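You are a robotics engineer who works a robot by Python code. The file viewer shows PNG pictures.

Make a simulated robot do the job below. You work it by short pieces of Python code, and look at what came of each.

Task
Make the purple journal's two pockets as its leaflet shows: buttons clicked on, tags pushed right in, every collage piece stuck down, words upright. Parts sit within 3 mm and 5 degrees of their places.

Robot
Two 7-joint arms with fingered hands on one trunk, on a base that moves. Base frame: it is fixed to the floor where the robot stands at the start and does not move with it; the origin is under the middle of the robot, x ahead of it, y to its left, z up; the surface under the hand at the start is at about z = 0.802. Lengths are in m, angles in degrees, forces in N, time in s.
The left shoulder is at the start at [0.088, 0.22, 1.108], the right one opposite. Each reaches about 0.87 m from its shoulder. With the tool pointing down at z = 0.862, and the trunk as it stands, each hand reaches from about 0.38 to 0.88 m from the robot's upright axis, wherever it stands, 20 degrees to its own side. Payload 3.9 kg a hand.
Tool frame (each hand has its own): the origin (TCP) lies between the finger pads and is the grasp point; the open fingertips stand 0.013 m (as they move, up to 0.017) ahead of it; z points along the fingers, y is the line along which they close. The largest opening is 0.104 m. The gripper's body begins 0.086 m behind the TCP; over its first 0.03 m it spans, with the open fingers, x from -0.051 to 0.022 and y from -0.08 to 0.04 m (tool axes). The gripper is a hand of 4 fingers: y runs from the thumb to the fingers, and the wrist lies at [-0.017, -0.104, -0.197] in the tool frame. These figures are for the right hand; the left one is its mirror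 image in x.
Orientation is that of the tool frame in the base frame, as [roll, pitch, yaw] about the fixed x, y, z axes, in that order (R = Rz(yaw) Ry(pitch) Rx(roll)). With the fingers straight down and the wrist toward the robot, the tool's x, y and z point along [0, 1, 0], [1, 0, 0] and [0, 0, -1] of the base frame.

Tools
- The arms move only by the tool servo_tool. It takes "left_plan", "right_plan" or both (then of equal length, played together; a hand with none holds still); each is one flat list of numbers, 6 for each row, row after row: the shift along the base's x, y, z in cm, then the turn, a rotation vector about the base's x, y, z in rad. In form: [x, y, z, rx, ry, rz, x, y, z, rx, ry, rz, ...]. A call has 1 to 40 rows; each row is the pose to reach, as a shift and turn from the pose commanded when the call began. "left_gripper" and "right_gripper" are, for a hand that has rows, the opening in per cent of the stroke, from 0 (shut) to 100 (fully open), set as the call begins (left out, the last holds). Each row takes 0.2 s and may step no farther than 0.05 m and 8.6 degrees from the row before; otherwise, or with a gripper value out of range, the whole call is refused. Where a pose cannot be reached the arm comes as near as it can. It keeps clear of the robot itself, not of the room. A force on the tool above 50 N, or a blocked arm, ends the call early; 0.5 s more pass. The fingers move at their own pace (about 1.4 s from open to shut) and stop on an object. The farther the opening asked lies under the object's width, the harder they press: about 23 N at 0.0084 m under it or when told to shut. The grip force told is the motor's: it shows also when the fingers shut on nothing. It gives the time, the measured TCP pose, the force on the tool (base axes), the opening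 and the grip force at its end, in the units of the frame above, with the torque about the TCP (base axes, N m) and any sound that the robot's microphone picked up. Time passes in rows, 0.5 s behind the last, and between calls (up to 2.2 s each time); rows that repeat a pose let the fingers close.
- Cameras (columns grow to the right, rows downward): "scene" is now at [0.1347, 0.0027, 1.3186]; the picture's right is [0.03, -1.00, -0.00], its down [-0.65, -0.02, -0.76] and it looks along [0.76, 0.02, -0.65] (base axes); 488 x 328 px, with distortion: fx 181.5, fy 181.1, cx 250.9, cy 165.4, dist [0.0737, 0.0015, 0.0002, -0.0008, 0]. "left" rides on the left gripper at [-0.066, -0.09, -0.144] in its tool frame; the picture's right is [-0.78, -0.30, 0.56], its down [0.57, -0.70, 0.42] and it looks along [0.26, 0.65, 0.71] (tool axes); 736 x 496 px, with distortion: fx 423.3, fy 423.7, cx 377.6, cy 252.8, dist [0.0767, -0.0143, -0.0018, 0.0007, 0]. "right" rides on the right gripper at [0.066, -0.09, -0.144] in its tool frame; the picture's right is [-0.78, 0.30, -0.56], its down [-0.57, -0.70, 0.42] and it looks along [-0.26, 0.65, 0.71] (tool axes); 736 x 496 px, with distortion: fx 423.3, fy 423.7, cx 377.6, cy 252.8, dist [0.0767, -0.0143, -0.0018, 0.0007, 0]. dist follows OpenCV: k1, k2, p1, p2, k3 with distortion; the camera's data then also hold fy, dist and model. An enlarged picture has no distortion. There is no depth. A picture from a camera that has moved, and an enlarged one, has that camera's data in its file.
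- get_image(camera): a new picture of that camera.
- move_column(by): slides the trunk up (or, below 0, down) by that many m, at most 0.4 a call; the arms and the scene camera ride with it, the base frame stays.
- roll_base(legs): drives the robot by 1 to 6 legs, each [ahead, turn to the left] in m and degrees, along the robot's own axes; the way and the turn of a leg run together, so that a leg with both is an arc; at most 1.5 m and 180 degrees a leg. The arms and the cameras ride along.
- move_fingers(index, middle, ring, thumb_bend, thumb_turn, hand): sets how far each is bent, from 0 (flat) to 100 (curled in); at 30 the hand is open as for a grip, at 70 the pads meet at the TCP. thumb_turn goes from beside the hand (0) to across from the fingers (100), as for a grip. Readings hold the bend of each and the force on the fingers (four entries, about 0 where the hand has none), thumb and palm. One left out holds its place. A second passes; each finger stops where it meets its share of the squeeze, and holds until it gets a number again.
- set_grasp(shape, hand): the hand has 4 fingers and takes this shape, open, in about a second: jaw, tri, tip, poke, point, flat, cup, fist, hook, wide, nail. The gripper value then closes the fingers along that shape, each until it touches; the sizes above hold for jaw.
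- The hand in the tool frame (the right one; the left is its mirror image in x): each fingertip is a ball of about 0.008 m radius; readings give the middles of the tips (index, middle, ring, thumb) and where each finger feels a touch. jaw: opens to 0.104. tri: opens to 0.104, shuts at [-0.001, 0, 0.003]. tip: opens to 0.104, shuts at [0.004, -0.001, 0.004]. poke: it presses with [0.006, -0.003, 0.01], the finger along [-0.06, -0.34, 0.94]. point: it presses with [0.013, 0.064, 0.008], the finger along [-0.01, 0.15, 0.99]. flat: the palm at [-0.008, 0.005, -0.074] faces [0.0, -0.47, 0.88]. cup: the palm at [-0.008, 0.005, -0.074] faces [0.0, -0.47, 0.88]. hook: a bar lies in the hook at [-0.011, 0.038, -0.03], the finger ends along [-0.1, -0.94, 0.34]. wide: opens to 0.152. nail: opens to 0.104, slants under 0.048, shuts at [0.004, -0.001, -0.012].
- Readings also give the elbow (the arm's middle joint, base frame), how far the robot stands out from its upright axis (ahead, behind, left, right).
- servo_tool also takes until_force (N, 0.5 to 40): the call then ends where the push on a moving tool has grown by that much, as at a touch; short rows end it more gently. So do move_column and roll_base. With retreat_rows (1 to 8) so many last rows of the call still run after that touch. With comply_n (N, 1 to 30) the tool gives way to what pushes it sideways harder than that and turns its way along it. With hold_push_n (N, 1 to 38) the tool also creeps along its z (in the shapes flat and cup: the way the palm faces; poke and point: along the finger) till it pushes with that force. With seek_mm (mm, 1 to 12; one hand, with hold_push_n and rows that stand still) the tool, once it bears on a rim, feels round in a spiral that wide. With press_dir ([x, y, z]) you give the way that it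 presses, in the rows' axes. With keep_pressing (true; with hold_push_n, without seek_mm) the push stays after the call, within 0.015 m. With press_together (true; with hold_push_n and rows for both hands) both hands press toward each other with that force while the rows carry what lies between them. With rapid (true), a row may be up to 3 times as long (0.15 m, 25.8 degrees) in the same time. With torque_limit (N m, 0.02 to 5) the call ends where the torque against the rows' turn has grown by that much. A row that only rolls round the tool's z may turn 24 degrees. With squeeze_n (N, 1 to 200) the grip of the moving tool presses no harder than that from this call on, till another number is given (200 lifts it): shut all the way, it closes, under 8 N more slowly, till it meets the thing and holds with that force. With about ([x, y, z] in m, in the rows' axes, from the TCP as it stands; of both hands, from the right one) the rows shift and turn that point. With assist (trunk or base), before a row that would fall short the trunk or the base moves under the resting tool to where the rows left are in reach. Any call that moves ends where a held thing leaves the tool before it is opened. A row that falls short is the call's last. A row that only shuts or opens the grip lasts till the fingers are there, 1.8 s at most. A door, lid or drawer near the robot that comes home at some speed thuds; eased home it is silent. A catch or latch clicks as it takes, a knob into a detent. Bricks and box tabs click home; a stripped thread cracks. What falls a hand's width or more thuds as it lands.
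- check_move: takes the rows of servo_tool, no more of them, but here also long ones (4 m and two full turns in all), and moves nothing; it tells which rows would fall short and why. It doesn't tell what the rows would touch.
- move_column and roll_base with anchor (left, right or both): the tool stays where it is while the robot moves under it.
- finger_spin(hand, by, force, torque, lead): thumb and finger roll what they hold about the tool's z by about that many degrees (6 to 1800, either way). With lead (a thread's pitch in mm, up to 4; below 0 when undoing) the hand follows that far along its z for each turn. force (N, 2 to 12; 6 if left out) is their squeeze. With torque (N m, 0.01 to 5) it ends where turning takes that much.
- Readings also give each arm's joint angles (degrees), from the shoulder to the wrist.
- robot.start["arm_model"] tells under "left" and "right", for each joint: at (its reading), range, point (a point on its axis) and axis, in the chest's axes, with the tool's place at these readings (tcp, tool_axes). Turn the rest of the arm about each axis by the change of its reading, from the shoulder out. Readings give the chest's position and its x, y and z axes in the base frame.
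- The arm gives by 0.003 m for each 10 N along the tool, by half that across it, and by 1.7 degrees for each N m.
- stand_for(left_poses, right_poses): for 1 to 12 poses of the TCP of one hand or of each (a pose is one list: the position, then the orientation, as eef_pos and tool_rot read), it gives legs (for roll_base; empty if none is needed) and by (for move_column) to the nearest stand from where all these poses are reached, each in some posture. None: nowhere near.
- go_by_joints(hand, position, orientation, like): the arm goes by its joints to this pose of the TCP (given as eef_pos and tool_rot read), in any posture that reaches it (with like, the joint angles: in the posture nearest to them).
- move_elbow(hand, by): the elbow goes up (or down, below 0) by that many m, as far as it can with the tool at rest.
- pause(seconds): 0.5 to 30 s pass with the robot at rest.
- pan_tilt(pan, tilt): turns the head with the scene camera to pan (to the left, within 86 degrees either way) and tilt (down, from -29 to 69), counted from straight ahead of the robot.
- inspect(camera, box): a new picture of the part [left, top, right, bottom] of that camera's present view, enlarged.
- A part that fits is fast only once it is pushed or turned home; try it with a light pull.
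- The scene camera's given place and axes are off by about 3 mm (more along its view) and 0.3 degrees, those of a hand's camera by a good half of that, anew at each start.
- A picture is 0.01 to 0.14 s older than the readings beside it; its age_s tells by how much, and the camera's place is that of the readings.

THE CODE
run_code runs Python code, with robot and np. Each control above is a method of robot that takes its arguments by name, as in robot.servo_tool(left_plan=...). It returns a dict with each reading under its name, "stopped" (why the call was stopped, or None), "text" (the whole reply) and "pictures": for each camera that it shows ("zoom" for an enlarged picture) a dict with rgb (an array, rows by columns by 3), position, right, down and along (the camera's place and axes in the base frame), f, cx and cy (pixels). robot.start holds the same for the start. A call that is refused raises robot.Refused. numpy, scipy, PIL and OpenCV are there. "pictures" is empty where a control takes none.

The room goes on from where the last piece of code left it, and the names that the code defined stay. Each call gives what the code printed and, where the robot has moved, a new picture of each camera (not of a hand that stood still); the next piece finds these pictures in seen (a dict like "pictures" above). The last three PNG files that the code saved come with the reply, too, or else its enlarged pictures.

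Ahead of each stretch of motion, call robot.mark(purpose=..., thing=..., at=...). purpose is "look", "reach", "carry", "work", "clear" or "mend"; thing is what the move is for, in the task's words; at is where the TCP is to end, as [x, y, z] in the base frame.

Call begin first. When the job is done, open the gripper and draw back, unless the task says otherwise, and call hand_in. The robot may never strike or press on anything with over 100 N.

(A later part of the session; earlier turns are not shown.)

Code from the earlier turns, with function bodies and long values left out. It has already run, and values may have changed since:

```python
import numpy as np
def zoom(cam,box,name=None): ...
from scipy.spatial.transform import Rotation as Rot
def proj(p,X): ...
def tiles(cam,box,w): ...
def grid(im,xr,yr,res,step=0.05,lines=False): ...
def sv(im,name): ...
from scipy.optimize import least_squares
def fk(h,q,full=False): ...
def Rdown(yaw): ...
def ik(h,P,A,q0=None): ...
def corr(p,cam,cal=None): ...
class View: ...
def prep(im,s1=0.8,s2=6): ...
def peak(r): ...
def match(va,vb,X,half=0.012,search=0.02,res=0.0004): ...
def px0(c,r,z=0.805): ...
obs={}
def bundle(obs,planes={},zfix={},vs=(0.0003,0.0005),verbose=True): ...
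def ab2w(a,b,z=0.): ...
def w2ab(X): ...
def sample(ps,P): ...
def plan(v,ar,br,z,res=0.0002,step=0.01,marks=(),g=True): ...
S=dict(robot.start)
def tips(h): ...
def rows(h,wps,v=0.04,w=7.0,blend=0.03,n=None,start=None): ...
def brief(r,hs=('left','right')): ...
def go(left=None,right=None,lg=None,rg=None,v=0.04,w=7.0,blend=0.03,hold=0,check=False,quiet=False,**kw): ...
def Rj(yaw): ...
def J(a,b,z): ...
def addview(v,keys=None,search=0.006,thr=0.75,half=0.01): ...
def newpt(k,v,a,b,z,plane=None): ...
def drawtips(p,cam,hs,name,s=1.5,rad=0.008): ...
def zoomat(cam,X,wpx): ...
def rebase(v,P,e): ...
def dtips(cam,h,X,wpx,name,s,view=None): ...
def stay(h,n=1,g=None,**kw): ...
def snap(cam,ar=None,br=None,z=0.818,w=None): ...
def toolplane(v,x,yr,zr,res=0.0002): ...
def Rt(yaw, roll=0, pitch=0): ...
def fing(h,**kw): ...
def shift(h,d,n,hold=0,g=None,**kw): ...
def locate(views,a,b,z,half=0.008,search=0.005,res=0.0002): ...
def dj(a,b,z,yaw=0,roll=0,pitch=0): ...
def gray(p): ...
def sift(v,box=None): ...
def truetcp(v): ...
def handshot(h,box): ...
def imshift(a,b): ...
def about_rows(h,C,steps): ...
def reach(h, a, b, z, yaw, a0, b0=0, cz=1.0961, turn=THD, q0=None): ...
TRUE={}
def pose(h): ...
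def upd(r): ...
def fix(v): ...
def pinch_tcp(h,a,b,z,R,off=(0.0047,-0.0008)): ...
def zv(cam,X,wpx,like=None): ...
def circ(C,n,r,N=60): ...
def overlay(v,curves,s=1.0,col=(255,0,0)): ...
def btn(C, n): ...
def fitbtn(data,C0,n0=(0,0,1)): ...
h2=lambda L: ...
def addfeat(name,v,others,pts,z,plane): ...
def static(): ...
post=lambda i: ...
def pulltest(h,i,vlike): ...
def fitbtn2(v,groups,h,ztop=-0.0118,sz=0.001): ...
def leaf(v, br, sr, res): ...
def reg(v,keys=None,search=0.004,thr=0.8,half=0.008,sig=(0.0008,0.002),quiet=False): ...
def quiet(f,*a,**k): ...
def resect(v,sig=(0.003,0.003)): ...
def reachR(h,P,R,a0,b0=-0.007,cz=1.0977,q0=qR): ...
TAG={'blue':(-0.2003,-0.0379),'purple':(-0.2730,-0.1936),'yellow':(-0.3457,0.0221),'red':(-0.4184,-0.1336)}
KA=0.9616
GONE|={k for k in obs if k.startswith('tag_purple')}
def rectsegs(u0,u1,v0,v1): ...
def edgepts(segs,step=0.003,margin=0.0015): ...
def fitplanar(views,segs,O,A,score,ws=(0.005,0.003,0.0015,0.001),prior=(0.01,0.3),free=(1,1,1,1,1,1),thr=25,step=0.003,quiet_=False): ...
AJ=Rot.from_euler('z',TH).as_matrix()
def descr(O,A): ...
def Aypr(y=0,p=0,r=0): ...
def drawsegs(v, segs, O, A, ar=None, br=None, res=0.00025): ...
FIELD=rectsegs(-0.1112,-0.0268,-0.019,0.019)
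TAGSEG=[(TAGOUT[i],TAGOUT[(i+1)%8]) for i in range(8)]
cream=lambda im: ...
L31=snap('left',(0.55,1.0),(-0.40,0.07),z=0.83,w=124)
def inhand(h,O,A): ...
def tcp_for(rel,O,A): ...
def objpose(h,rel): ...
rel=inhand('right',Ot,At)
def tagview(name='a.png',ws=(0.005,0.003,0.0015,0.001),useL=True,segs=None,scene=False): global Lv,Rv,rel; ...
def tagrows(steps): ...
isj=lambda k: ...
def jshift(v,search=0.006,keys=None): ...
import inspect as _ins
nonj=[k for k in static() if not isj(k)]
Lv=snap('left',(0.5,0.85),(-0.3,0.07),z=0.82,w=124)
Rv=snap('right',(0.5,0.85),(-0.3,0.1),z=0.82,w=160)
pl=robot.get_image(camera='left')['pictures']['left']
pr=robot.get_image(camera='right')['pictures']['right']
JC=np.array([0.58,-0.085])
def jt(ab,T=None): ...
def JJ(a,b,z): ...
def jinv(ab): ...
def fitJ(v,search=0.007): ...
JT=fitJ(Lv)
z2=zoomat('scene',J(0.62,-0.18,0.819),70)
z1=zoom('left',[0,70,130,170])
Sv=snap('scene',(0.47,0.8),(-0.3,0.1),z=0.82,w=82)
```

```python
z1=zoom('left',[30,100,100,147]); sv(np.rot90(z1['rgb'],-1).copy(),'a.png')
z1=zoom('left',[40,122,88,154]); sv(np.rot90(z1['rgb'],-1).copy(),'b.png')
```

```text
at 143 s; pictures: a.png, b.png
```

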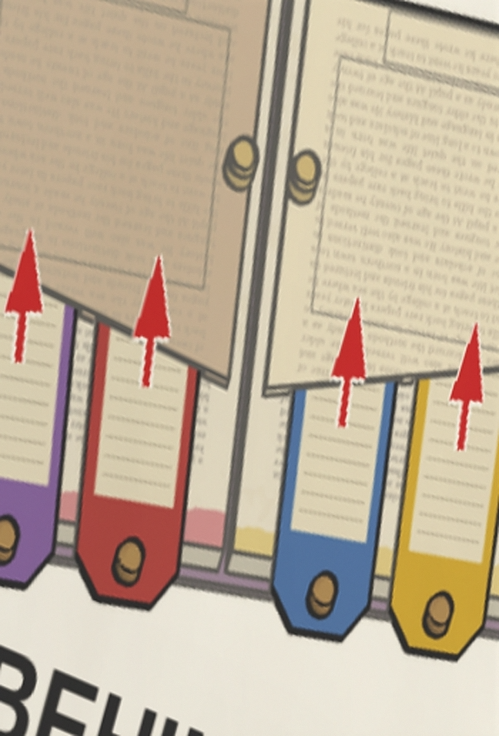

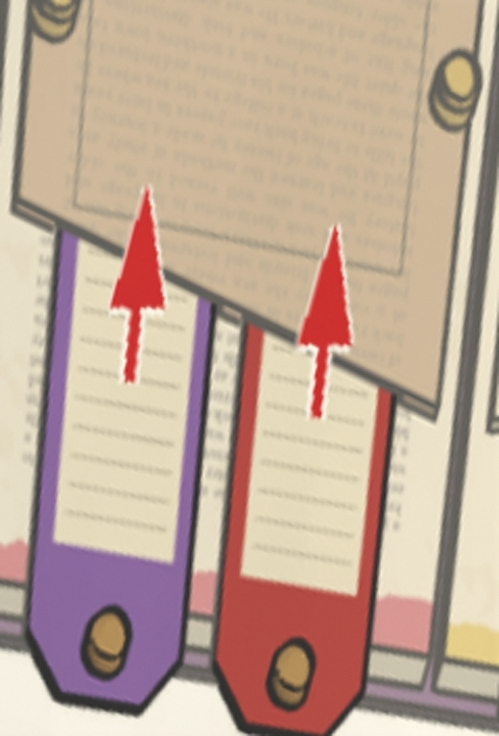

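```python
def Xk(k,T=None):
    X=obs[k][0]
    return J(*jt(w2ab(X),T)) if isj(k) else X
def getms(v,keys=None,search=0.005,thr=0.78,half=0.008):
    ms=[]; p0=v.ps[0]; H,W=p0['rgb'].shape[:2]
    for k in (keys or static()):
        X,o=obs[k]
        if (X-p0['position'])@p0['along']<0.05: continue
        u=proj(p0,X)
        if 'dist' in p0 and not(0<u[0]<W and 0<u[1]<H): continue
        best=None
        def ang(u):
            a=u.pos-X;b=v.pos-X; return -a@b/np.linalg.norm(a)/np.linalg.norm(b)+(0.1 if u.cam=='scene' else 0)
        for u,nn in sorted(o,key=lambda t:ang(t[0]))[:2]:
            if u is v: continue
            m=match(u,v,u.at(nn,X[2]),half,search+(0.003 if isj(k) else 0),0.0003)
            if m and m[2]>thr and (best is None or m[2]>best[2]): best=m
            if best and best[2]>0.88: break
        if best: ms.append((X,best[1],k))
    v.ms=ms; return ms
def joint(vs,sigs=None,sigT=(0.003,0.003,1.0),e0=None):
    global JT
    n=len(vs); T0=JT.copy(); sigs=sigs or [(0.003,0.003)]*n; e0=e0 or [np.zeros(6)]*n
    def parts(x):
        out=[]
        for i,v in enumerate(vs):
            v.extra=x[3+6*i:9+6*i].copy()
            if not v.ms: out.append(np.zeros((0,2))); continue
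            Xs=np.array([Xk(m[2],x[:3]) for m in v.ms]); Ns=np.array([m[1] for m in v.ms]); D=np.linalg.norm(Xs-v.pos,axis=1)[:,None]
            out.append((v.nd(Xs)-Ns)*D)
        return out
    def f(x):
        r=[p.ravel()/0.00015 for p in parts(x)]+[(x[:3]-T0)/np.array(sigT)]
        for i in range(n): d=x[3+6*i:9+6*i]-e0[i]; r+=[d[:3]/sigs[i][0],d[3:]/sigs[i][1]]
        return np.concatenate(r)
    x=np.concatenate([JT]+[v.extra for v in vs])
    s=least_squares(f,x,x_scale=np.r_[1e-3,1e-3,0.3,[1e-3]*6*n],loss='cauchy',f_scale=2); P=parts(s.x); JT=s.x[:3].copy()
    print('JT',np.round(JT[:2]*1000,2),round(JT[2],2))
    for v,p in zip(vs,P):
        e=np.linalg.norm(p,axis=1)*1000
        print(' ',v.cam,'n',len(e),'nj',sum(not isj(m[2]) for m in v.ms),'extra',np.round(v.extra[:3]*1000,1),np.round(np.degrees(v.extra[3:]),2),'med',round(float(np.median(e)),2) if len(e) else None,'outl',[(m[2],round(float(x),1)) for m,x in zip(v.ms,e) if x>0.6])
Sv=snap('scene',(0.47,0.81),(-0.46,0.1),z=0.82,w=82)
for v in (Lv,Rv,Sv): getms(v)
joint([Lv,Rv,Sv],sigs=[(0.001,0.002),(0.003,0.003),(0.002,0.002)],e0=[L31.extra,np.zeros(6),np.zeros(6)])
fix(Rv)
O,A=objpose('right',rel); print('expected',descr(O,A))
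O=J(0.724,-0.194,0.8203);A=Aypr(-3.5,-1,0)
O,A=fitplanar([Rv,Lv,Sv],FIELD,O,A,cream,prior=(0.003,0.05)); rel=inhand('right',O,A)
def tagrep(O,A):
    print('knob(j)',np.round(jinv(w2ab(O)),4),'footL',np.round(jinv(w2ab(O+A@[-0.118,0.021,0])),4),'footR',np.round(jinv(w2ab(O+A@[-0.118,-0.021,0])),4),'rel',np.round(inhand('right',O,A)[0],4))
tagrep(O,A)
sv(np.hstack([drawsegs(v,FIELD+TAGSEG,O,A,(-0.15,0.025),(-0.05,0.05)) for v in (Rv,Lv,Sv)]),'a.png')
```

```text
JT [-3.32  0.96] -0.54
  left n 19 nj 3 extra [-1.1 -1.7  0.5] [ 0.08  0.1  -0.09] med 0.13 outl [('qR5', 0.9), ('tag_yellow3', 1.5)]
  right n 5 nj 5 extra [ 0.8  0.6 -0.2] [-0.05  0.12  0.21] med 0.08 outl []
  scene n 10 nj 2 extra [-0.7  0.9 -0.8] [ 0.04 -0.01 -0.02] med 0.16 outl []
right true [ 0.7254 -0.1988  0.8185] minus reading [-0.8 -1.   0.4]
expected at [ 0.727  -0.1938  0.8206] yaw -3.53 pitch -1.56 roll -0.15
edges [(23, 0.12), (74, 0.04), (15, 0.44)] at [ 0.7231 -0.1938  0.8212] yaw -4.44 pitch -1.33 roll -0.48
knob(j) [ 0.7275 -0.1934  0.8212] footL [ 0.6112 -0.1644  0.8183] footR [ 0.6084 -0.2063  0.8186] rel [ 0.0037 -0.004  -0.0029]
at 143 s; pictures: a.png
```

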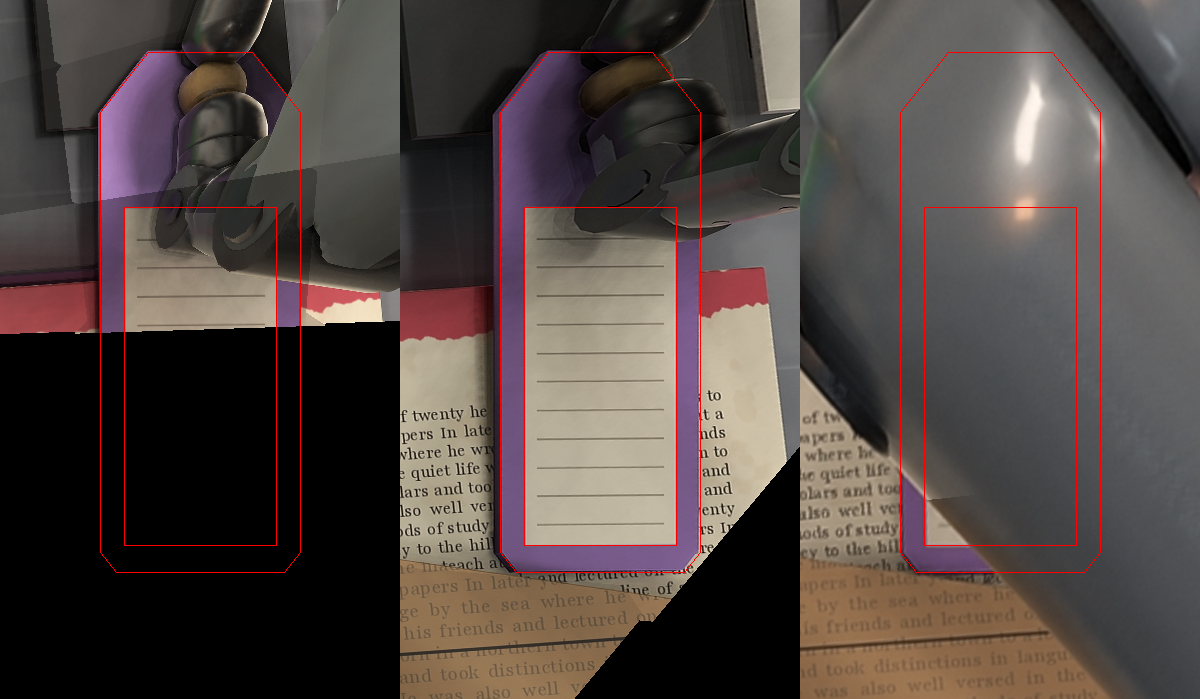

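```python
Ot,At=O.copy(),A.copy()
def tagview(name='a.png',ws=(0.005,0.003,0.0015,0.001),scene=False,segs=None,h='right',sigT=(0.001,0.001,0.3)):
    global rel,Rv,Lv,Sv,Ot,At
    Le=Lv.extra.copy()
    Rv=snap('right',(0.5,0.85),(-0.3,0.1),z=0.82,w=160); Lv=snap('left',(0.5,0.85),(-0.3,0.07),z=0.82,w=124); Lv.extra=Le.copy()
    vs=[Rv,Lv]
    for v in vs: getms(v,search=0.006 if v is Rv else 0.004)
    joint(vs,sigs=[(0.003,0.003),(0.0005,0.001)],e0=[np.zeros(6),Le],sigT=sigT); fix(Rv)
    O,A=objpose(h,rel); print('expected',descr(O,A))
    O,A=fitplanar(vs,segs or FIELD,O,A,cream,ws=ws,prior=(0.003,0.05)); rel=inhand(h,O,A); tagrep(O,A)
    sv(np.hstack([drawsegs(v,FIELD+TAGSEG,O,A,(-0.15,0.025),(-0.05,0.05)) for v in vs]),name); Ot,At=O,A; return O,A
robot.mark(purpose='mend',thing='purple tag',at=list(pose('right')[0]+J(0.005,0,0)))
r=upd(robot.servo_tool(right_plan=tagrows([(0.003,0,0.0008,0.3),(0.006,0,0.0015,1.6),(0.007,0,0.0015,3.1),(0.006,0,0.0007,3.9),(0.005,0,0,3.9)]))); brief(r,['right'])
tagview();
```

```text
right ab [ 0.7327 -0.1954  0.8163] rot [177.4, -0.8, 81.9] F [0.2, 0.7, 0.1] gap 0.0068 gf 5.0 ff [4.6, 0.0, 0.0, 0.1, 4.2, 0.0]
  > right_touch: [[0.0049, 0.0037, -0.0108], -, -, [0.0018, -0.0078, -0.0124]]
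  > right joints allow a turn about the tool's z of: [50.0, -250.0]
JT [-3.41  1.03] -0.57
  right n 4 nj 4 extra [ 3.2  0.3 -1.1] [-0.09  0.18  0.13] med 0.08 outl []
  left n 16 nj 2 extra [-1.2 -1.7  0.5] [ 0.09  0.1  -0.09] med 0.16 outl [('qR5', 0.8)]
right true [ 0.7316 -0.198   0.8189] minus reading [-1.2 -2.6  2.6]
expected at [ 0.729  -0.1931  0.8216] yaw -0.43 pitch -1.32 roll -0.48
edges [(24, 0.12), (72, 0.03)] at [ 0.729  -0.1928  0.8218] yaw 0.01 pitch -1.81 roll -0.44
knob(j) [ 0.7335 -0.1923  0.8218] footL [ 0.6153 -0.1725  0.8179] footR [ 0.6157 -0.2145  0.8182] rel [ 0.004  -0.0041 -0.003 ]
at 144 s; pictures: scene, right, a.png
```

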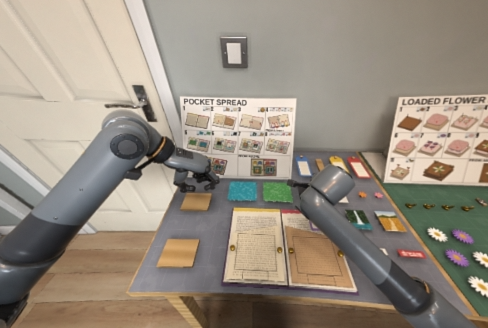

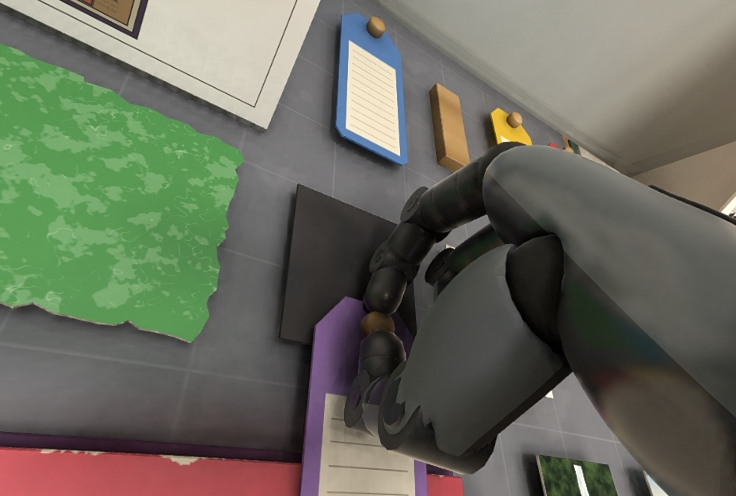

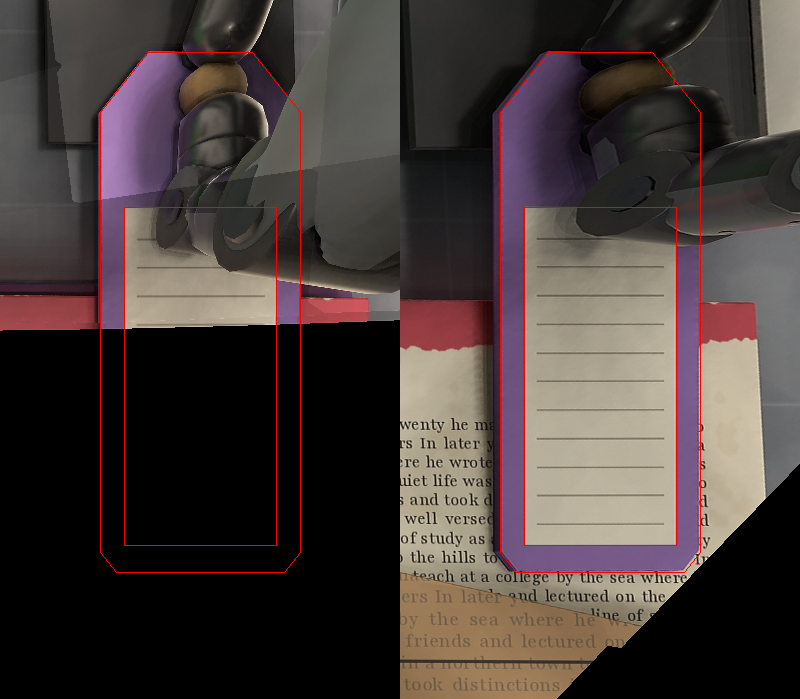

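```python
def tagpath(pts):
    """pts: list of (a,b,z,yaw,pitch) of knob origin in the journal's own frame -> rows"""
    y0,p0,r0=Rot.from_matrix(AJ.T@At).as_euler('ZYX',degrees=True); o=w2ab(Ot); st=[]
    for a,b,z,y,p in pts:
        q=jt([a,b,z])-o; st.append((q[0],q[1],q[2],y+JT[2]-y0,0,p-p0))
    return tagrows(st)
def lin(p,q,n): return [tuple(np.array(p)+(np.array(q)-np.array(p))*(i+1)/n) for i in range(n)]
p0=(0.7335,-0.1923,0.8218,0.57,-1.81);p1=(0.718,-0.1934,0.8211,0.05,-1.6);p2=(0.701,-0.1936,0.8202,0,-1.1)
robot.mark(purpose='work',thing='purple tag',at=list(pose('right')[0]+J(-0.0325,-0.001,-0.0015)))
r=upd(robot.servo_tool(right_plan=tagpath(lin(p0,p1,4)+lin(p1,p2,4)),until_force=1.6)); brief(r,['right'])
tagview(segs=[FIELD[1],((-0.07,-0.019),(-0.0268,-0.019)),((-0.0268,0.019),(-0.07,0.019))]);
```

```text
right ab [ 0.7014 -0.1991  0.8174] rot [178.2, -0.4, 81.5] F [-0.6, -0.3, -0.9] gap 0.0068 gf 5.2 ff [4.6, 0.0, 0.0, 0.1, 4.3, 0.0]
  > right_touch: [[0.0049, 0.0035, -0.0099], -, -, [0.0019, -0.0082, -0.0112]]
  > right joints allow a turn about the tool's z of: [30.0, -260.0]
JT [-3.53  1.34] -0.62
  right n 5 nj 5 extra [1.2 1.1 1. ] [-0.02  0.21  0.3 ] med 0.04 outl []
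  left n 18 nj 5 extra [-0.9 -1.   0.3] [ 0.19  0.04 -0.06] med 0.16 outl [('qR5', 0.8)]
right true [ 0.7009 -0.2013  0.8172] minus reading [-0.4 -2.2 -0.2]
expected at [ 0.6985 -0.1961  0.8201] yaw -0.48 pitch -1.07 roll -0.48
edges [(20, 0.01), (28, 0.03)] at [ 0.6969 -0.1956  0.8209] yaw -1.11 pitch -1.08 roll -0.47
knob(j) [ 0.7016 -0.1957  0.8209] footL [ 0.5838 -0.1737  0.8185] footR [ 0.5834 -0.2157  0.8188] rel [ 0.0039 -0.0057 -0.0039]
at 146 s; pictures: scene, right, a.png
```

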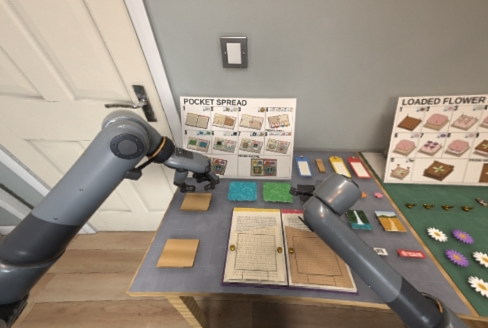

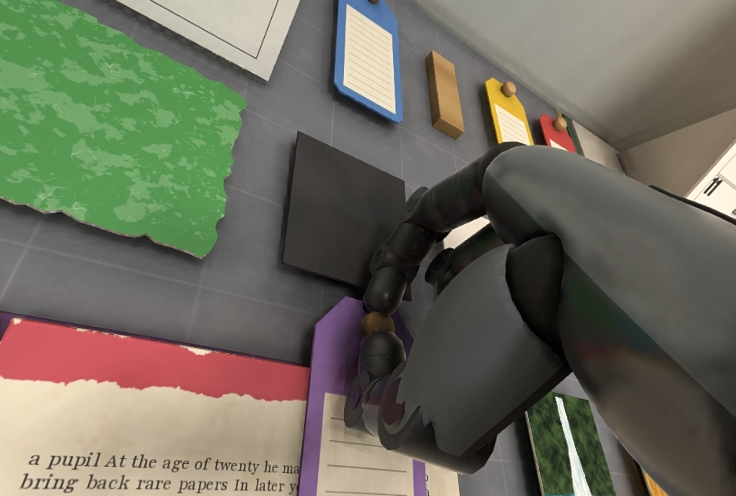

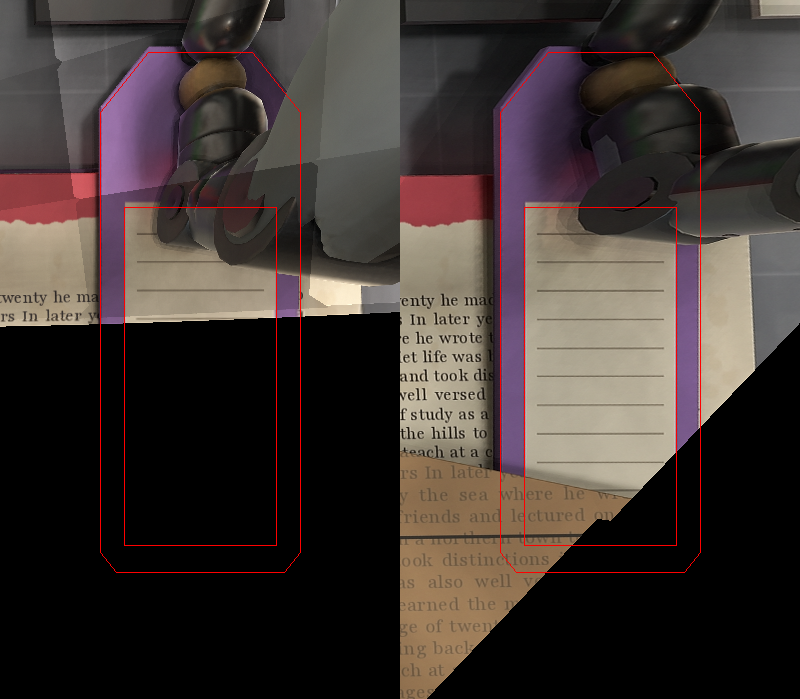

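```python
z1=zoomat('left',J(0.675,-0.19,0.825),110); sv(z1['rgb'],'a.png')
O,A=fitplanar([Rv,Lv],[FIELD[1],((-0.07,-0.019),(-0.0268,-0.019)),((-0.0268,0.019),(-0.07,0.019))],Ot+J(0.0015,0,-0.0005),At,cream,ws=(0.001,0.0007),prior=(0.002,0.02)); tagrep(O,A)
sv(np.hstack([drawsegs(v,FIELD+TAGSEG,O,A,(-0.15,0.025),(-0.05,0.05)) for v in (Rv,Lv)]),'b.png')
```

```text
edges [(18, 0.05), (26, 0.02)] at [ 0.6986 -0.1954  0.8211] yaw -0.79 pitch -1.27 roll -0.49
knob(j) [ 0.7034 -0.1954  0.8211] footL [ 0.5855 -0.1741  0.8183] footR [ 0.5853 -0.2161  0.8186] rel [ 0.0048 -0.0041 -0.004 ]
at 146 s; pictures: a.png, b.png
```

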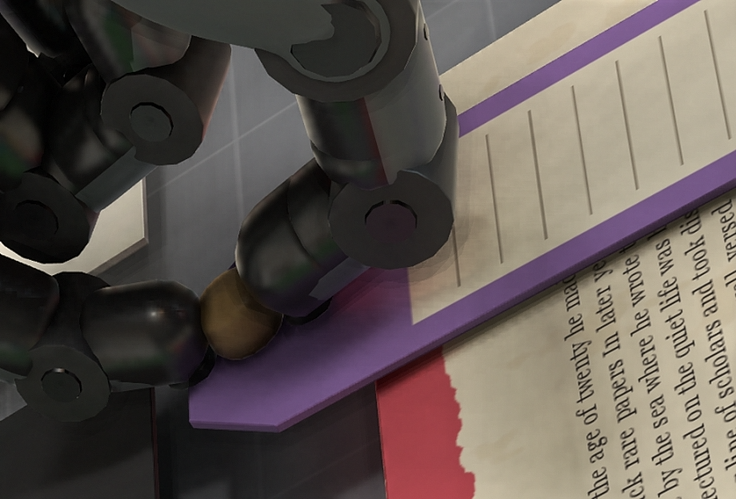

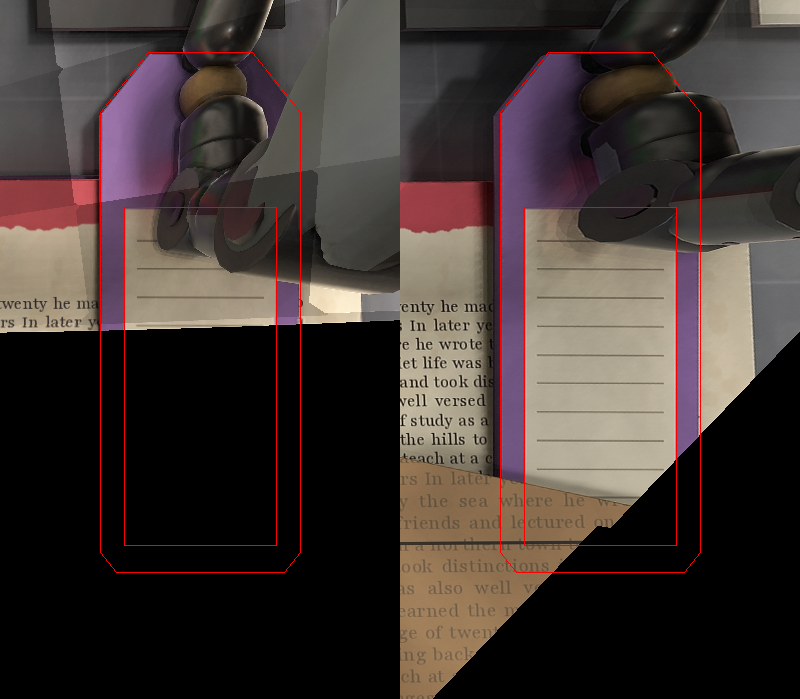

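```python
Ot,At=O.copy(),A.copy(); rel=inhand('right',O,A)
p0=(0.7034,-0.1954,0.8207,-0.15,-1.2);p1=(0.686,-0.1942,0.8197,0,-0.7);p2=(0.657,-0.1938,0.8190,0,-0.35);p3=(0.652,-0.1938,0.8190,0,-0.35);p4=(0.6456,-0.1938,0.8190,0,-0.35)
robot.mark(purpose='work',thing='purple tag',at=list(pose('right')[0]+J(-0.055,0.002,-0.002)))
r=upd(robot.servo_tool(right_plan=tagpath(lin(p0,p1,4)+lin(p1,p2,6)+lin(p2,p3,2)+lin(p3,p4,8)),until_force=1.8)); brief(r,['right'])
TOPSEG=[FIELD[1],((-0.045,-0.019),(-0.0268,-0.019)),((-0.0268,0.019),(-0.04,0.019))]
tagview(segs=TOPSEG,ws=(0.002,0.001,0.0007));
```

```text
right ab [ 0.6446 -0.1958  0.8136] rot [179.3, -0.5, 81.4] F [-0.1, 0.9, -0.6] gap 0.0067 gf 5.1 ff [4.6, 0.0, 0.0, 0.0, 4.0, 0.0]
STOPPED: stopped in row 19 (right hand): the force on the tool changed by as much as was asked; the commanded pose now lies on the row's line, as far along as the tool got
  > right_touch: [[0.0047, 0.0039, -0.0088], -, -, [0.0017, -0.0083, -0.0116]]
  > right joints allow a turn about the tool's z of: [20.0, -270.0]
  > stopped in row 19 (right hand): the force on the tool changed by as much as was asked; the commanded pose now lies on the row's line, as far along as the tool got
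JT [-3.64  1.27] -0.65
  right n 7 nj 5 extra [ 1.7 -0.5  0.8] [0.01 0.13 0.38] med 0.06 outl []
  left n 23 nj 5 extra [-0.9 -1.1  0.1] [ 0.17  0.04 -0.04] med 0.18 outl [('whiteTR', 1.1), ('qR5', 0.7)]
right true [ 0.6454 -0.1975  0.8143] minus reading [ 0.8 -1.8  0.7]
expected at [ 0.6432 -0.1917  0.8183] yaw -0.89 pitch -0.30 roll 0.08
edges [(9, 0.05), (10, 0.06)] at [ 0.6431 -0.192   0.8187] yaw 0.01 pitch 0.07 roll 0.51
knob(j) [ 0.648  -0.1925  0.8187] footL [ 0.5297 -0.1729  0.819 ] footR [ 0.5302 -0.2149  0.8187] rel [ 0.0044 -0.0041 -0.0044]
at 150 s; pictures: scene, right, a.png
```

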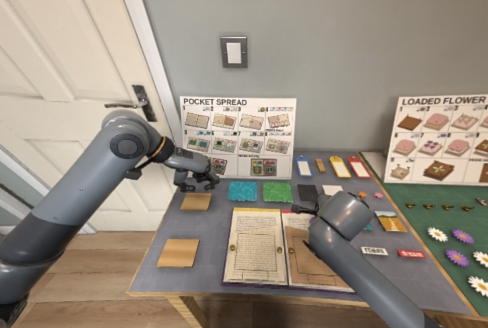

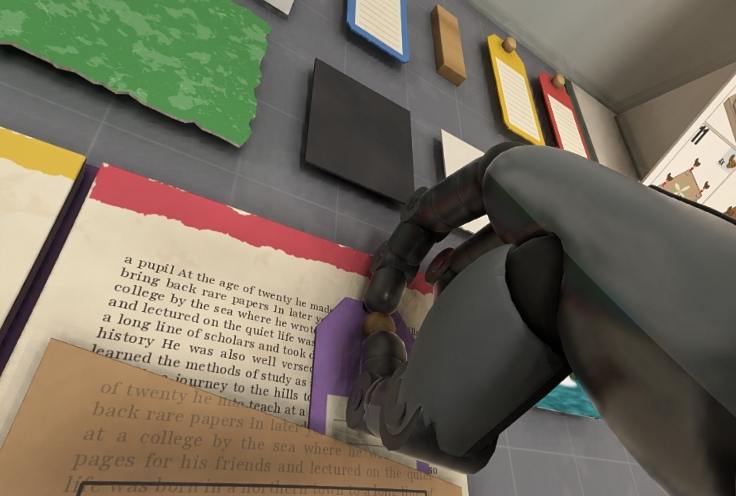

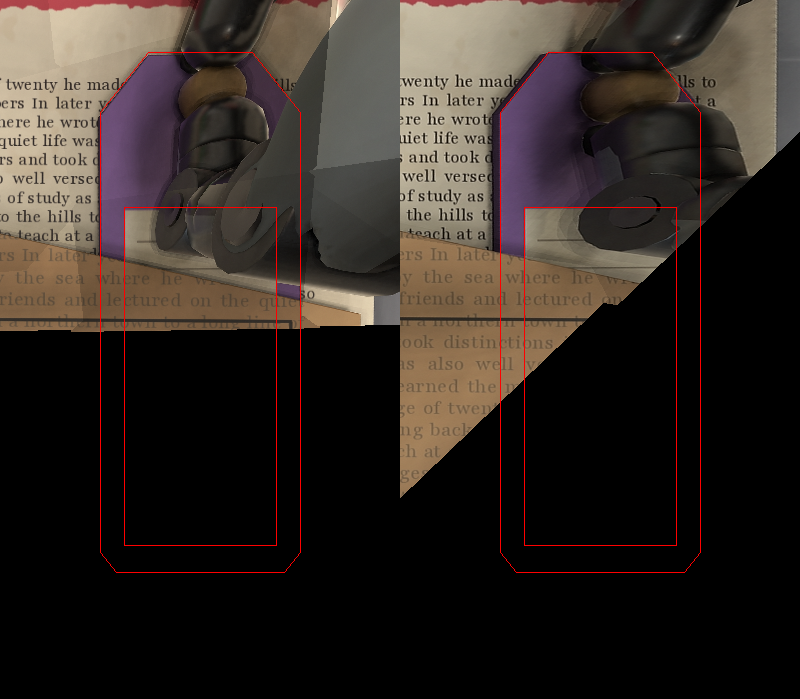

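```python
sv_=View('scene',[robot.get_image(camera='scene')['pictures']['scene']])
sv(plan(sv_,(0.75,1.05),(-0.7,-0.15),0.8025,res=0.0006,step=0.05),'a.png')
R=Rj(-18); OFF=(0.004,-0.0018)
P0,R0=pose('right')
tgt=pinch_tcp('right',KA,TAG['red'][0],0.833,R,OFF)
wps=[(P0+J(0,0,0.035),R0),(tgt+J(-0.03,0.02,0.03),R),(tgt,R)]
go(right=wps,check=True)
print(robot.check_move(right_plan=[float(x) for x in np.r_[(tgt+J(0,0,-0.025)-P0)*100,Rot.from_matrix(R@R0.T).as_rotvec()]])['text'])
```

```text
every row is in reach
right fingertips at the last pose, as now bent (base frame): [[1.037, -0.208, 0.844], [1.023, -0.226, 0.888], [1.02, -0.245, 0.895], [1.014, -0.214, 0.847]]
every row is in reach
right fingertips at the last pose, as now bent (base frame): [[1.037, -0.208, 0.819], [1.023, -0.226, 0.863], [1.02, -0.245, 0.87], [1.014, -0.214, 0.822]]
at 150 s; pictures: scene, a.png
```

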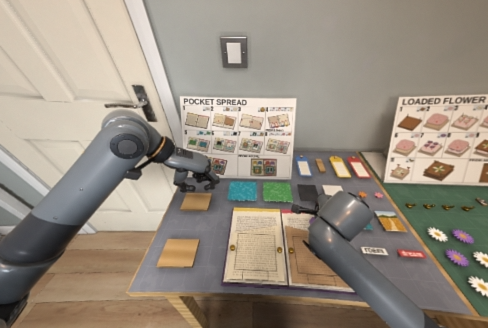

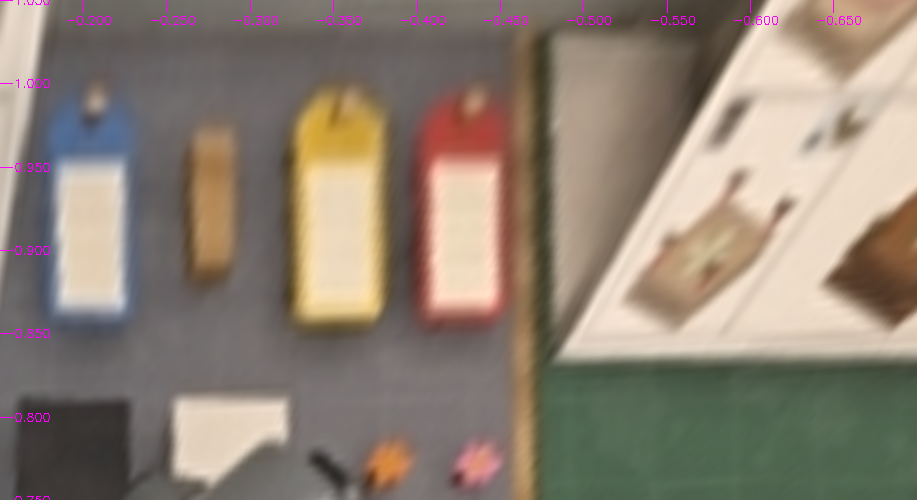

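```python
z1=zoom('right',[500,0,736,160]); sv(z1['rgb'],'a.png')
z2=zoom('scene',[335,125,425,190]); sv(z2['rgb'],'b.png')
print(S['right_fingertips'])
```

```text
[[0.0088, 0.0087, -0.011], [-0.0118, -0.003, -0.0547], [-0.0305, -0.0047, -0.0618], [-0.0003, -0.0139, -0.0142]]
at 150 s; pictures: a.png, b.png
```

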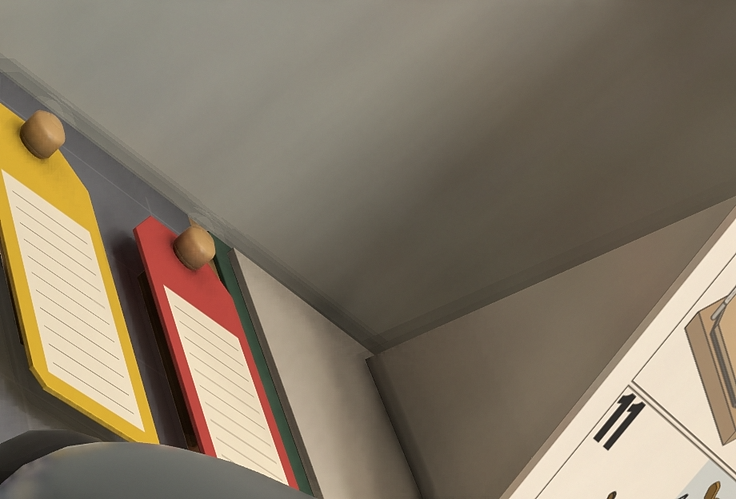

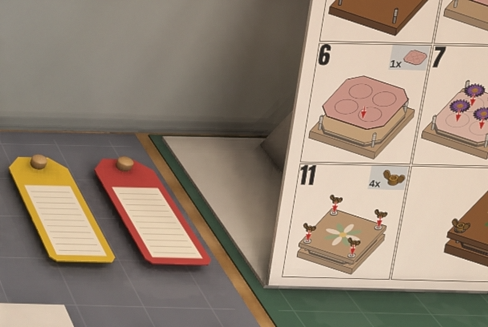

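```python
R=Rj(-16)
P0,R0=pose('right')
tgt=pinch_tcp('right',KA,TAG['red'][0],0.828,R,OFF)
robot.mark(purpose='clear',thing='purple tag',at=list(P0+J(0,0,0.02)))
r=upd(robot.servo_tool(right_plan=[0,0,0,0,0,0, 0,0,0.1,0,0,0, 0,0,0.8,0,0,0, 0,0,2.2,0,0,0],right_gripper=21)); brief(r,['right'])
P0,R0=pose('right')
robot.mark(purpose='reach',thing='red tag',at=list(tgt))
go(right=[(P0+J(0.03,-0.01,0.03),R0),(tgt+J(-0.03,0.025,0.03),R),(tgt,R)])
Rv=snap('right',(0.80,1.02),(-0.47,-0.17),z=0.815,w=200); reg(Rv,keys=[k for k in static() if not isj(k)],search=0.007,sig=(0.003,0.003)); fix(Rv)
print([m[2] for m in Rv.ms])
```

```text
right ab [ 0.6443 -0.1955  0.8365] rot [179.3, -0.5, 81.4] F [-0.3, 0.0, 0.1] gap 0.022 gf 0.1 ff [0.1, 0.0, 0.0, 0.0, 0.1, 0.0]
  > right joints allow a turn about the tool's z of: [10.0, -270.0]
right ab [ 0.9636 -0.422   0.8258] rot [179.8, -0.1, 85.8] F [0.1, -0.2, 0.4] gap 0.022 gf 0.1 ff [0.0, 0.1, 0.0, 0.1, 0.1, 0.1]
  > right joints allow a turn about the tool's z of: [40.0, -20.0]
right n 1 extra [ 1.91  1.39 -0.17] [-0.01  0.02 -0.01] median mm 0.01 outl []
right true [ 0.9624 -0.424   0.8264] minus reading [-1.1 -2.1  0.6]
['tag_red0']
at 156 s; pictures: scene, right, 2269_zoom.png, 2270_zoom.png, 2271_zoom.png
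```

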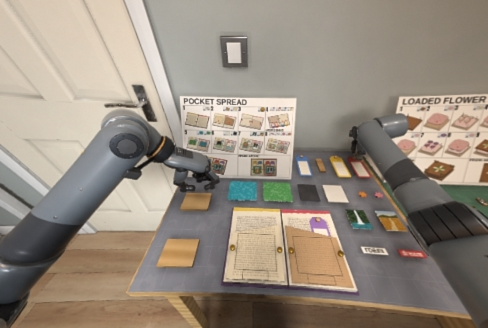

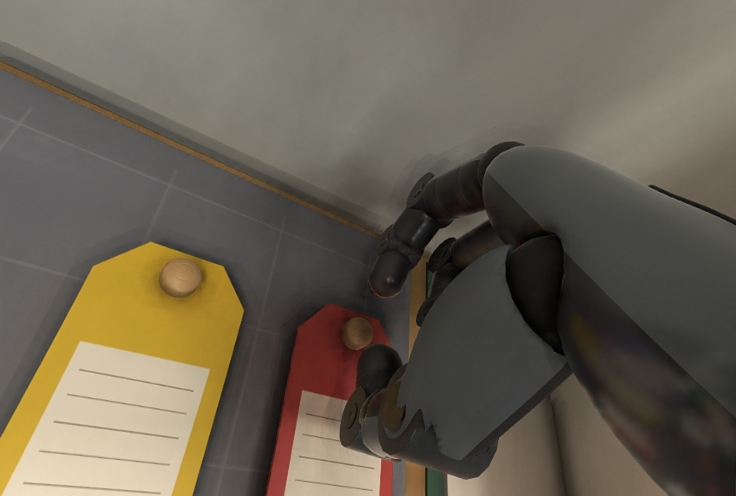

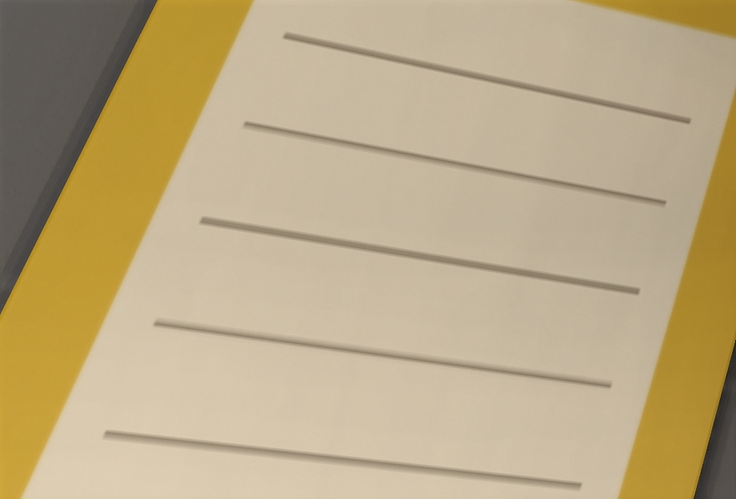

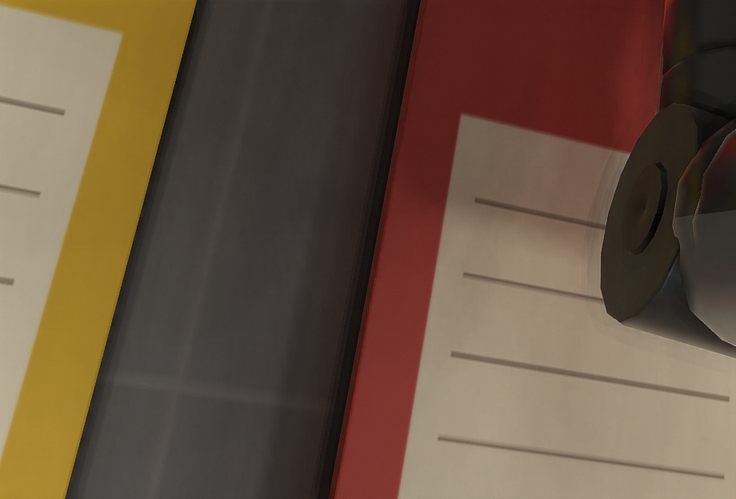

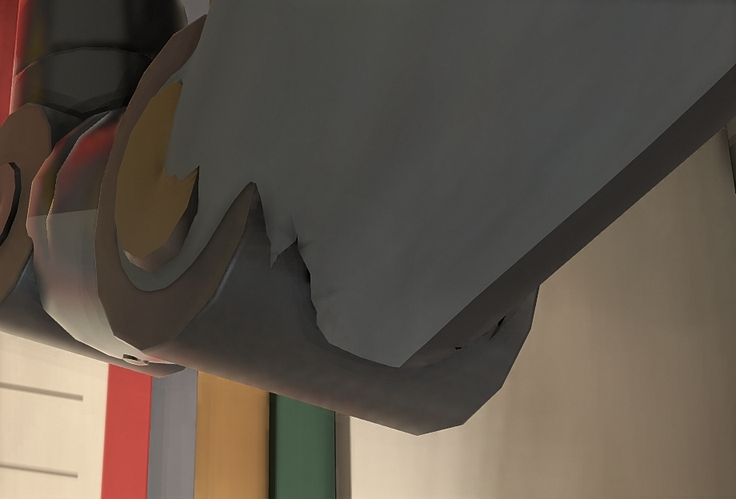

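```python
sat=lambda im:(im.max(2)-im.min(2))/(im.max(2)+8)*255
def offs(segs,du,dv): return [((p[0]+du,p[1]+dv),(q[0]+du,q[1]+dv)) for p,q in segs]
def tagfix(v,name,others,name_png='a.png'):
    """fit the rack of tags in view v (reading based); correct the TCP"""
    v.extra=np.zeros(6); b0=TAG[name][0]; O0=J(KA,b0,0.8148)
    segs=[]; fs=[]
    for n in [name]+others:
        db=TAG[n][0]-b0
        segs+=offs([TAGSEG[i] for i in (1,2,3,4,5)],0,db)
        fs+=offs(FIELD,0,db)
    O,A=fitplanar([v],segs+[(q,p) for p,q in fs],O0,Aypr(),sat,ws=(0.004,0.002,0.001),prior=(0.004,0.004),thr=30)
    O,A=fitplanar([v],offs([TAGSEG[2],TAGSEG[3],TAGSEG[1]],0,0)+sum([offs([TAGSEG[i] for i in (1,2,3)],0,TAG[n][0]-b0) for n in others],[])+[(q,p) for p,q in fs],O,A,sat,ws=(0.001,),prior=(0.002,0.004),thr=30)
    sv(drawsegs(v,segs+fs,O,A,(-0.13,0.03),(-0.04,0.19),res=0.0003),name_png)
    P,R=v.tcp; Pt=P-(O-O0); TRUE[v.cam]=(S['t_'+v.cam],Pt,R); print('true',np.round(w2ab(Pt),4),'minus reading',np.round(w2ab(O0-O)*1000,1))
tagfix(Rv,'red',['yellow'])
```

```text
edges [(160, 0.03)] at [ 0.9634 -0.4168  0.8131] yaw 0.26 pitch -0.41 roll 0.15
edges [(111, 0.03)] at [ 0.9634 -0.4168  0.8132] yaw 0.27 pitch -0.45 roll 0.19
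true [ 0.9618 -0.4235  0.8274] minus reading [-1.8 -1.6  1.6]
at 156 s; pictures: a.png
```

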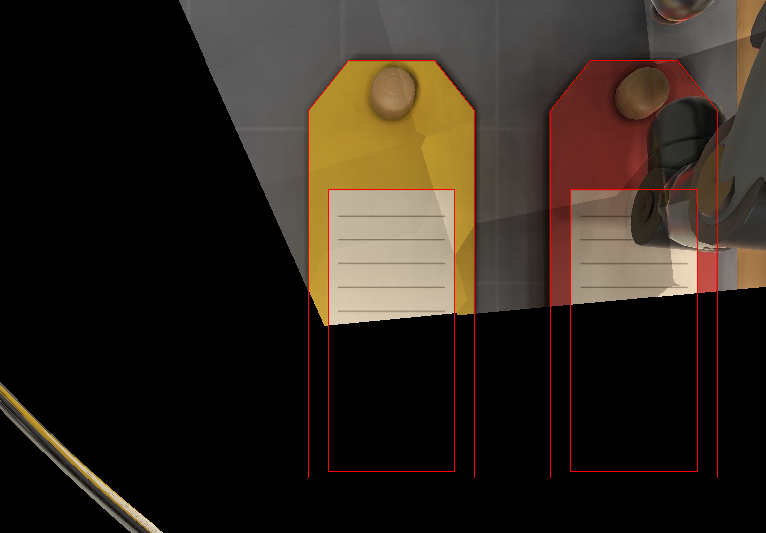

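```python
def grabtag(name,yaw):
    R=Rj(yaw); P0,R0=pose('right'); tgt=pinch_tcp('right',KA,TAG[name][0],0.8096,R,OFF); d=tgt-P0; z0=P0[2]
    zs=list(np.linspace(z0,0.8135,4)[1:])+[0.8123,0.8113,0.8103,0.8093,0.8085]
    fr=[0.6,1,1,1,1,1,1,1]; rr=[]
    for z,f in zip(zs,fr): rr+=[d[0]*f*100,d[1]*f*100,(z-z0)*100,0,0,0]
    robot.mark(purpose='reach',thing=name+' tag',at=list(tgt))
    r=upd(robot.servo_tool(right_plan=[float(x) for x in rr],until_force=1.2)); brief(r,['right'])
    stay('right',7,g=0,squeeze_n=5)
grabtag('red',-16)
Rv=snap('right',(0.80,1.02),(-0.47,-0.17),z=0.815,w=200); tagfix(Rv,'red',['yellow'])
```

```text
right ab [ 0.9643 -0.4218  0.809 ] rot [179.7, 0.0, 85.7] F [-0.8, 0.1, 0.8] gap 0.022 gf 0.1 ff [0.1, 0.0, 0.0, 0.0, 0.3, 0.1]
  > right_touch: [-, -, -, [0.0059, -0.0148, -0.0052]]
  > right joints allow a turn about the tool's z of: [30.0, -20.0]
right ab [ 0.9641 -0.422   0.8093] rot [179.7, 0.0, 85.7] F [0.3, 0.8, 0.5] gap 0.0081 gf 3.2 ff [2.4, 0.0, 0.0, 0.0, 2.6, 0.0]
  > right_touch: [[0.0057, 0.0036, -0.0124], -, -, [0.0025, -0.0091, -0.0111]]
  > right joints allow a turn about the tool's z of: [30.0, -20.0]
edges [(129, 0.07)] at [ 0.9631 -0.4163  0.8143] yaw 0.22 pitch -0.37 roll -0.51
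edges [(88, 0.05)] at [ 0.9633 -0.4162  0.8148] yaw 0.38 pitch -0.98 roll -0.58
true [ 0.9624 -0.4242  0.8093] minus reading [-1.7 -2.2 -0. ]
at 159 s; pictures: scene, right, a.png
```

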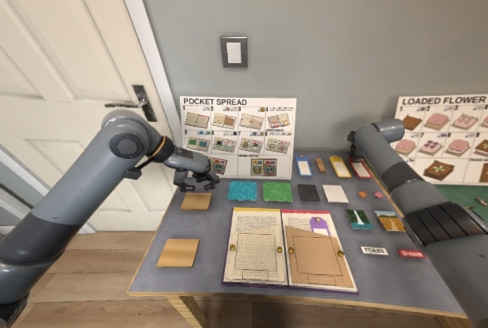

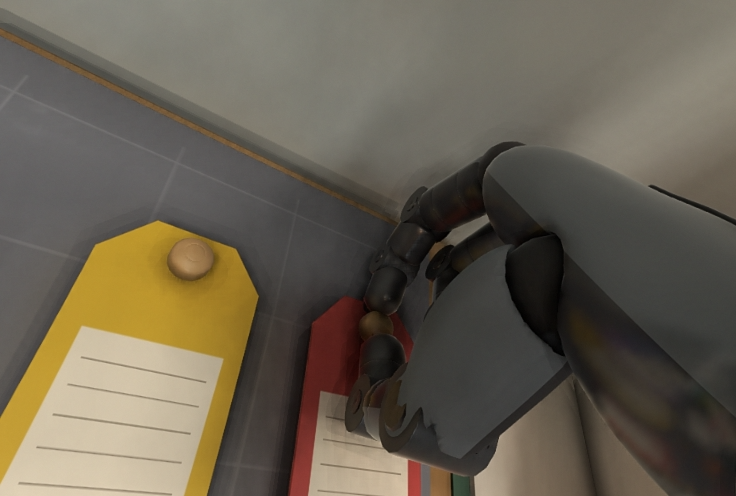

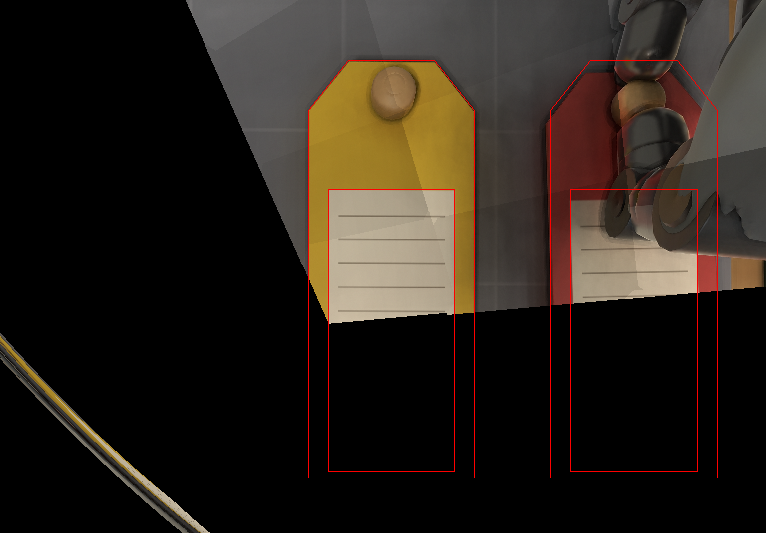

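```python
OFF=(0.0042,-0.0038)
GONE|={'tag_red%d'%i for i in range(4)}
HEAD=[TAGSEG[i] for i in (3,4,5)]+[(q,p) for p,q in FIELD]
def relnow(v,name):
    P,R=v.tcp; O=P+R@np.array([0.0042,-0.004,-0.0045]); A=Aypr(-1)
    O,A=fitplanar([v],HEAD,O,A,sat,ws=(0.003,0.0015,0.001),prior=(0.002,0.03),thr=30)
    sv(drawsegs(v,FIELD+TAGSEG,O,A,(-0.13,0.03),(-0.04,0.04),res=0.0003),'a.png')
    rl=(R.T@(O-P),R.T@A); print('rel',np.round(rl[0],4)); return rl
Rv.extra=np.zeros(6); rel=relnow(Rv,'red')
def carrytag(name,a=0.750,z=0.826,pitch=-1.8,via=None):
    global rel
    P0,R0=pose('right'); O,A=objpose('right',rel); y=Rot.from_matrix(AJ.T@A).as_euler('ZYX',degrees=True)[0]
    rl=(rel[0],R0.T@Aypr(y))   # lying flat on its riser now
    rel=rl
    P1,R1=tcp_for(rl,JJ(a,TAG[name][1],z),Aypr(JT[2],pitch,0))
    robot.mark(purpose='carry',thing=name+' tag',at=list(P1))
    wps=[(P0+J(0,0,0.032),R0)]+(via or [])+[(P1+J(0.03,-0.005,0.026),R1),(P1,R1)]
    r0=rows('right',wps,v=0.036,blend=0.02)
    pre=np.array([[0,0,0.0,0,0,0],[0,0,0.15,0,0,0]])
    r0=np.vstack([pre,r0[r0[:,2]+np.hypot(r0[:,0],r0[:,1])>0.3]])
    r=upd(robot.servo_tool(right_plan=[float(round(x,5)) for x in r0.ravel()])); brief(r,['right'])
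carrytag('red')
tagview();
```

```text
edges [(44, 0.04)] at [ 0.9608 -0.4155  0.8133] yaw 1.59 pitch 0.11 roll -2.01
rel [ 0.0054 -0.0049 -0.004 ]
right ab [ 0.7504 -0.1391  0.8201] rot [178.1, -0.1, 83.9] F [-0.3, -0.1, 0.0] gap 0.0059 gf 3.1 ff [3.8, 0.0, 0.1, 0.0, 3.9, 0.0]
  > right_touch: [[0.0064, 0.0033, -0.0091], -, -, [0.0025, -0.0086, -0.0108]]
  > right joints allow a turn about the tool's z of: [50.0, -250.0]
JT [-3.61  1.34] -0.66
  right n 5 nj 5 extra [ 2.5  0.3 -0.6] [-0.14  0.25  0.13] med 0.05 outl []
  left n 16 nj 1 extra [-1.1 -1.3  0.2] [ 0.13  0.08 -0.03] med 0.15 outl [('qR5', 0.8)]
right true [ 0.7495 -0.1416  0.822 ] minus reading [-0.9 -2.5  1.9]
expected at [ 0.7464 -0.135   0.8258] yaw -0.48 pitch -1.59 roll -0.53
edges [(21, 0.16), (72, 0.03)] at [ 0.7461 -0.1352  0.8235] yaw 2.20 pitch -0.96 roll 0.19
knob(j) [ 0.7503 -0.1346  0.8235] footL [ 0.6314 -0.1195  0.8216] footR [ 0.6335 -0.1615  0.8215] rel [ 0.005  -0.0052 -0.0016]
at 163 s; pictures: scene, right, a.png
```

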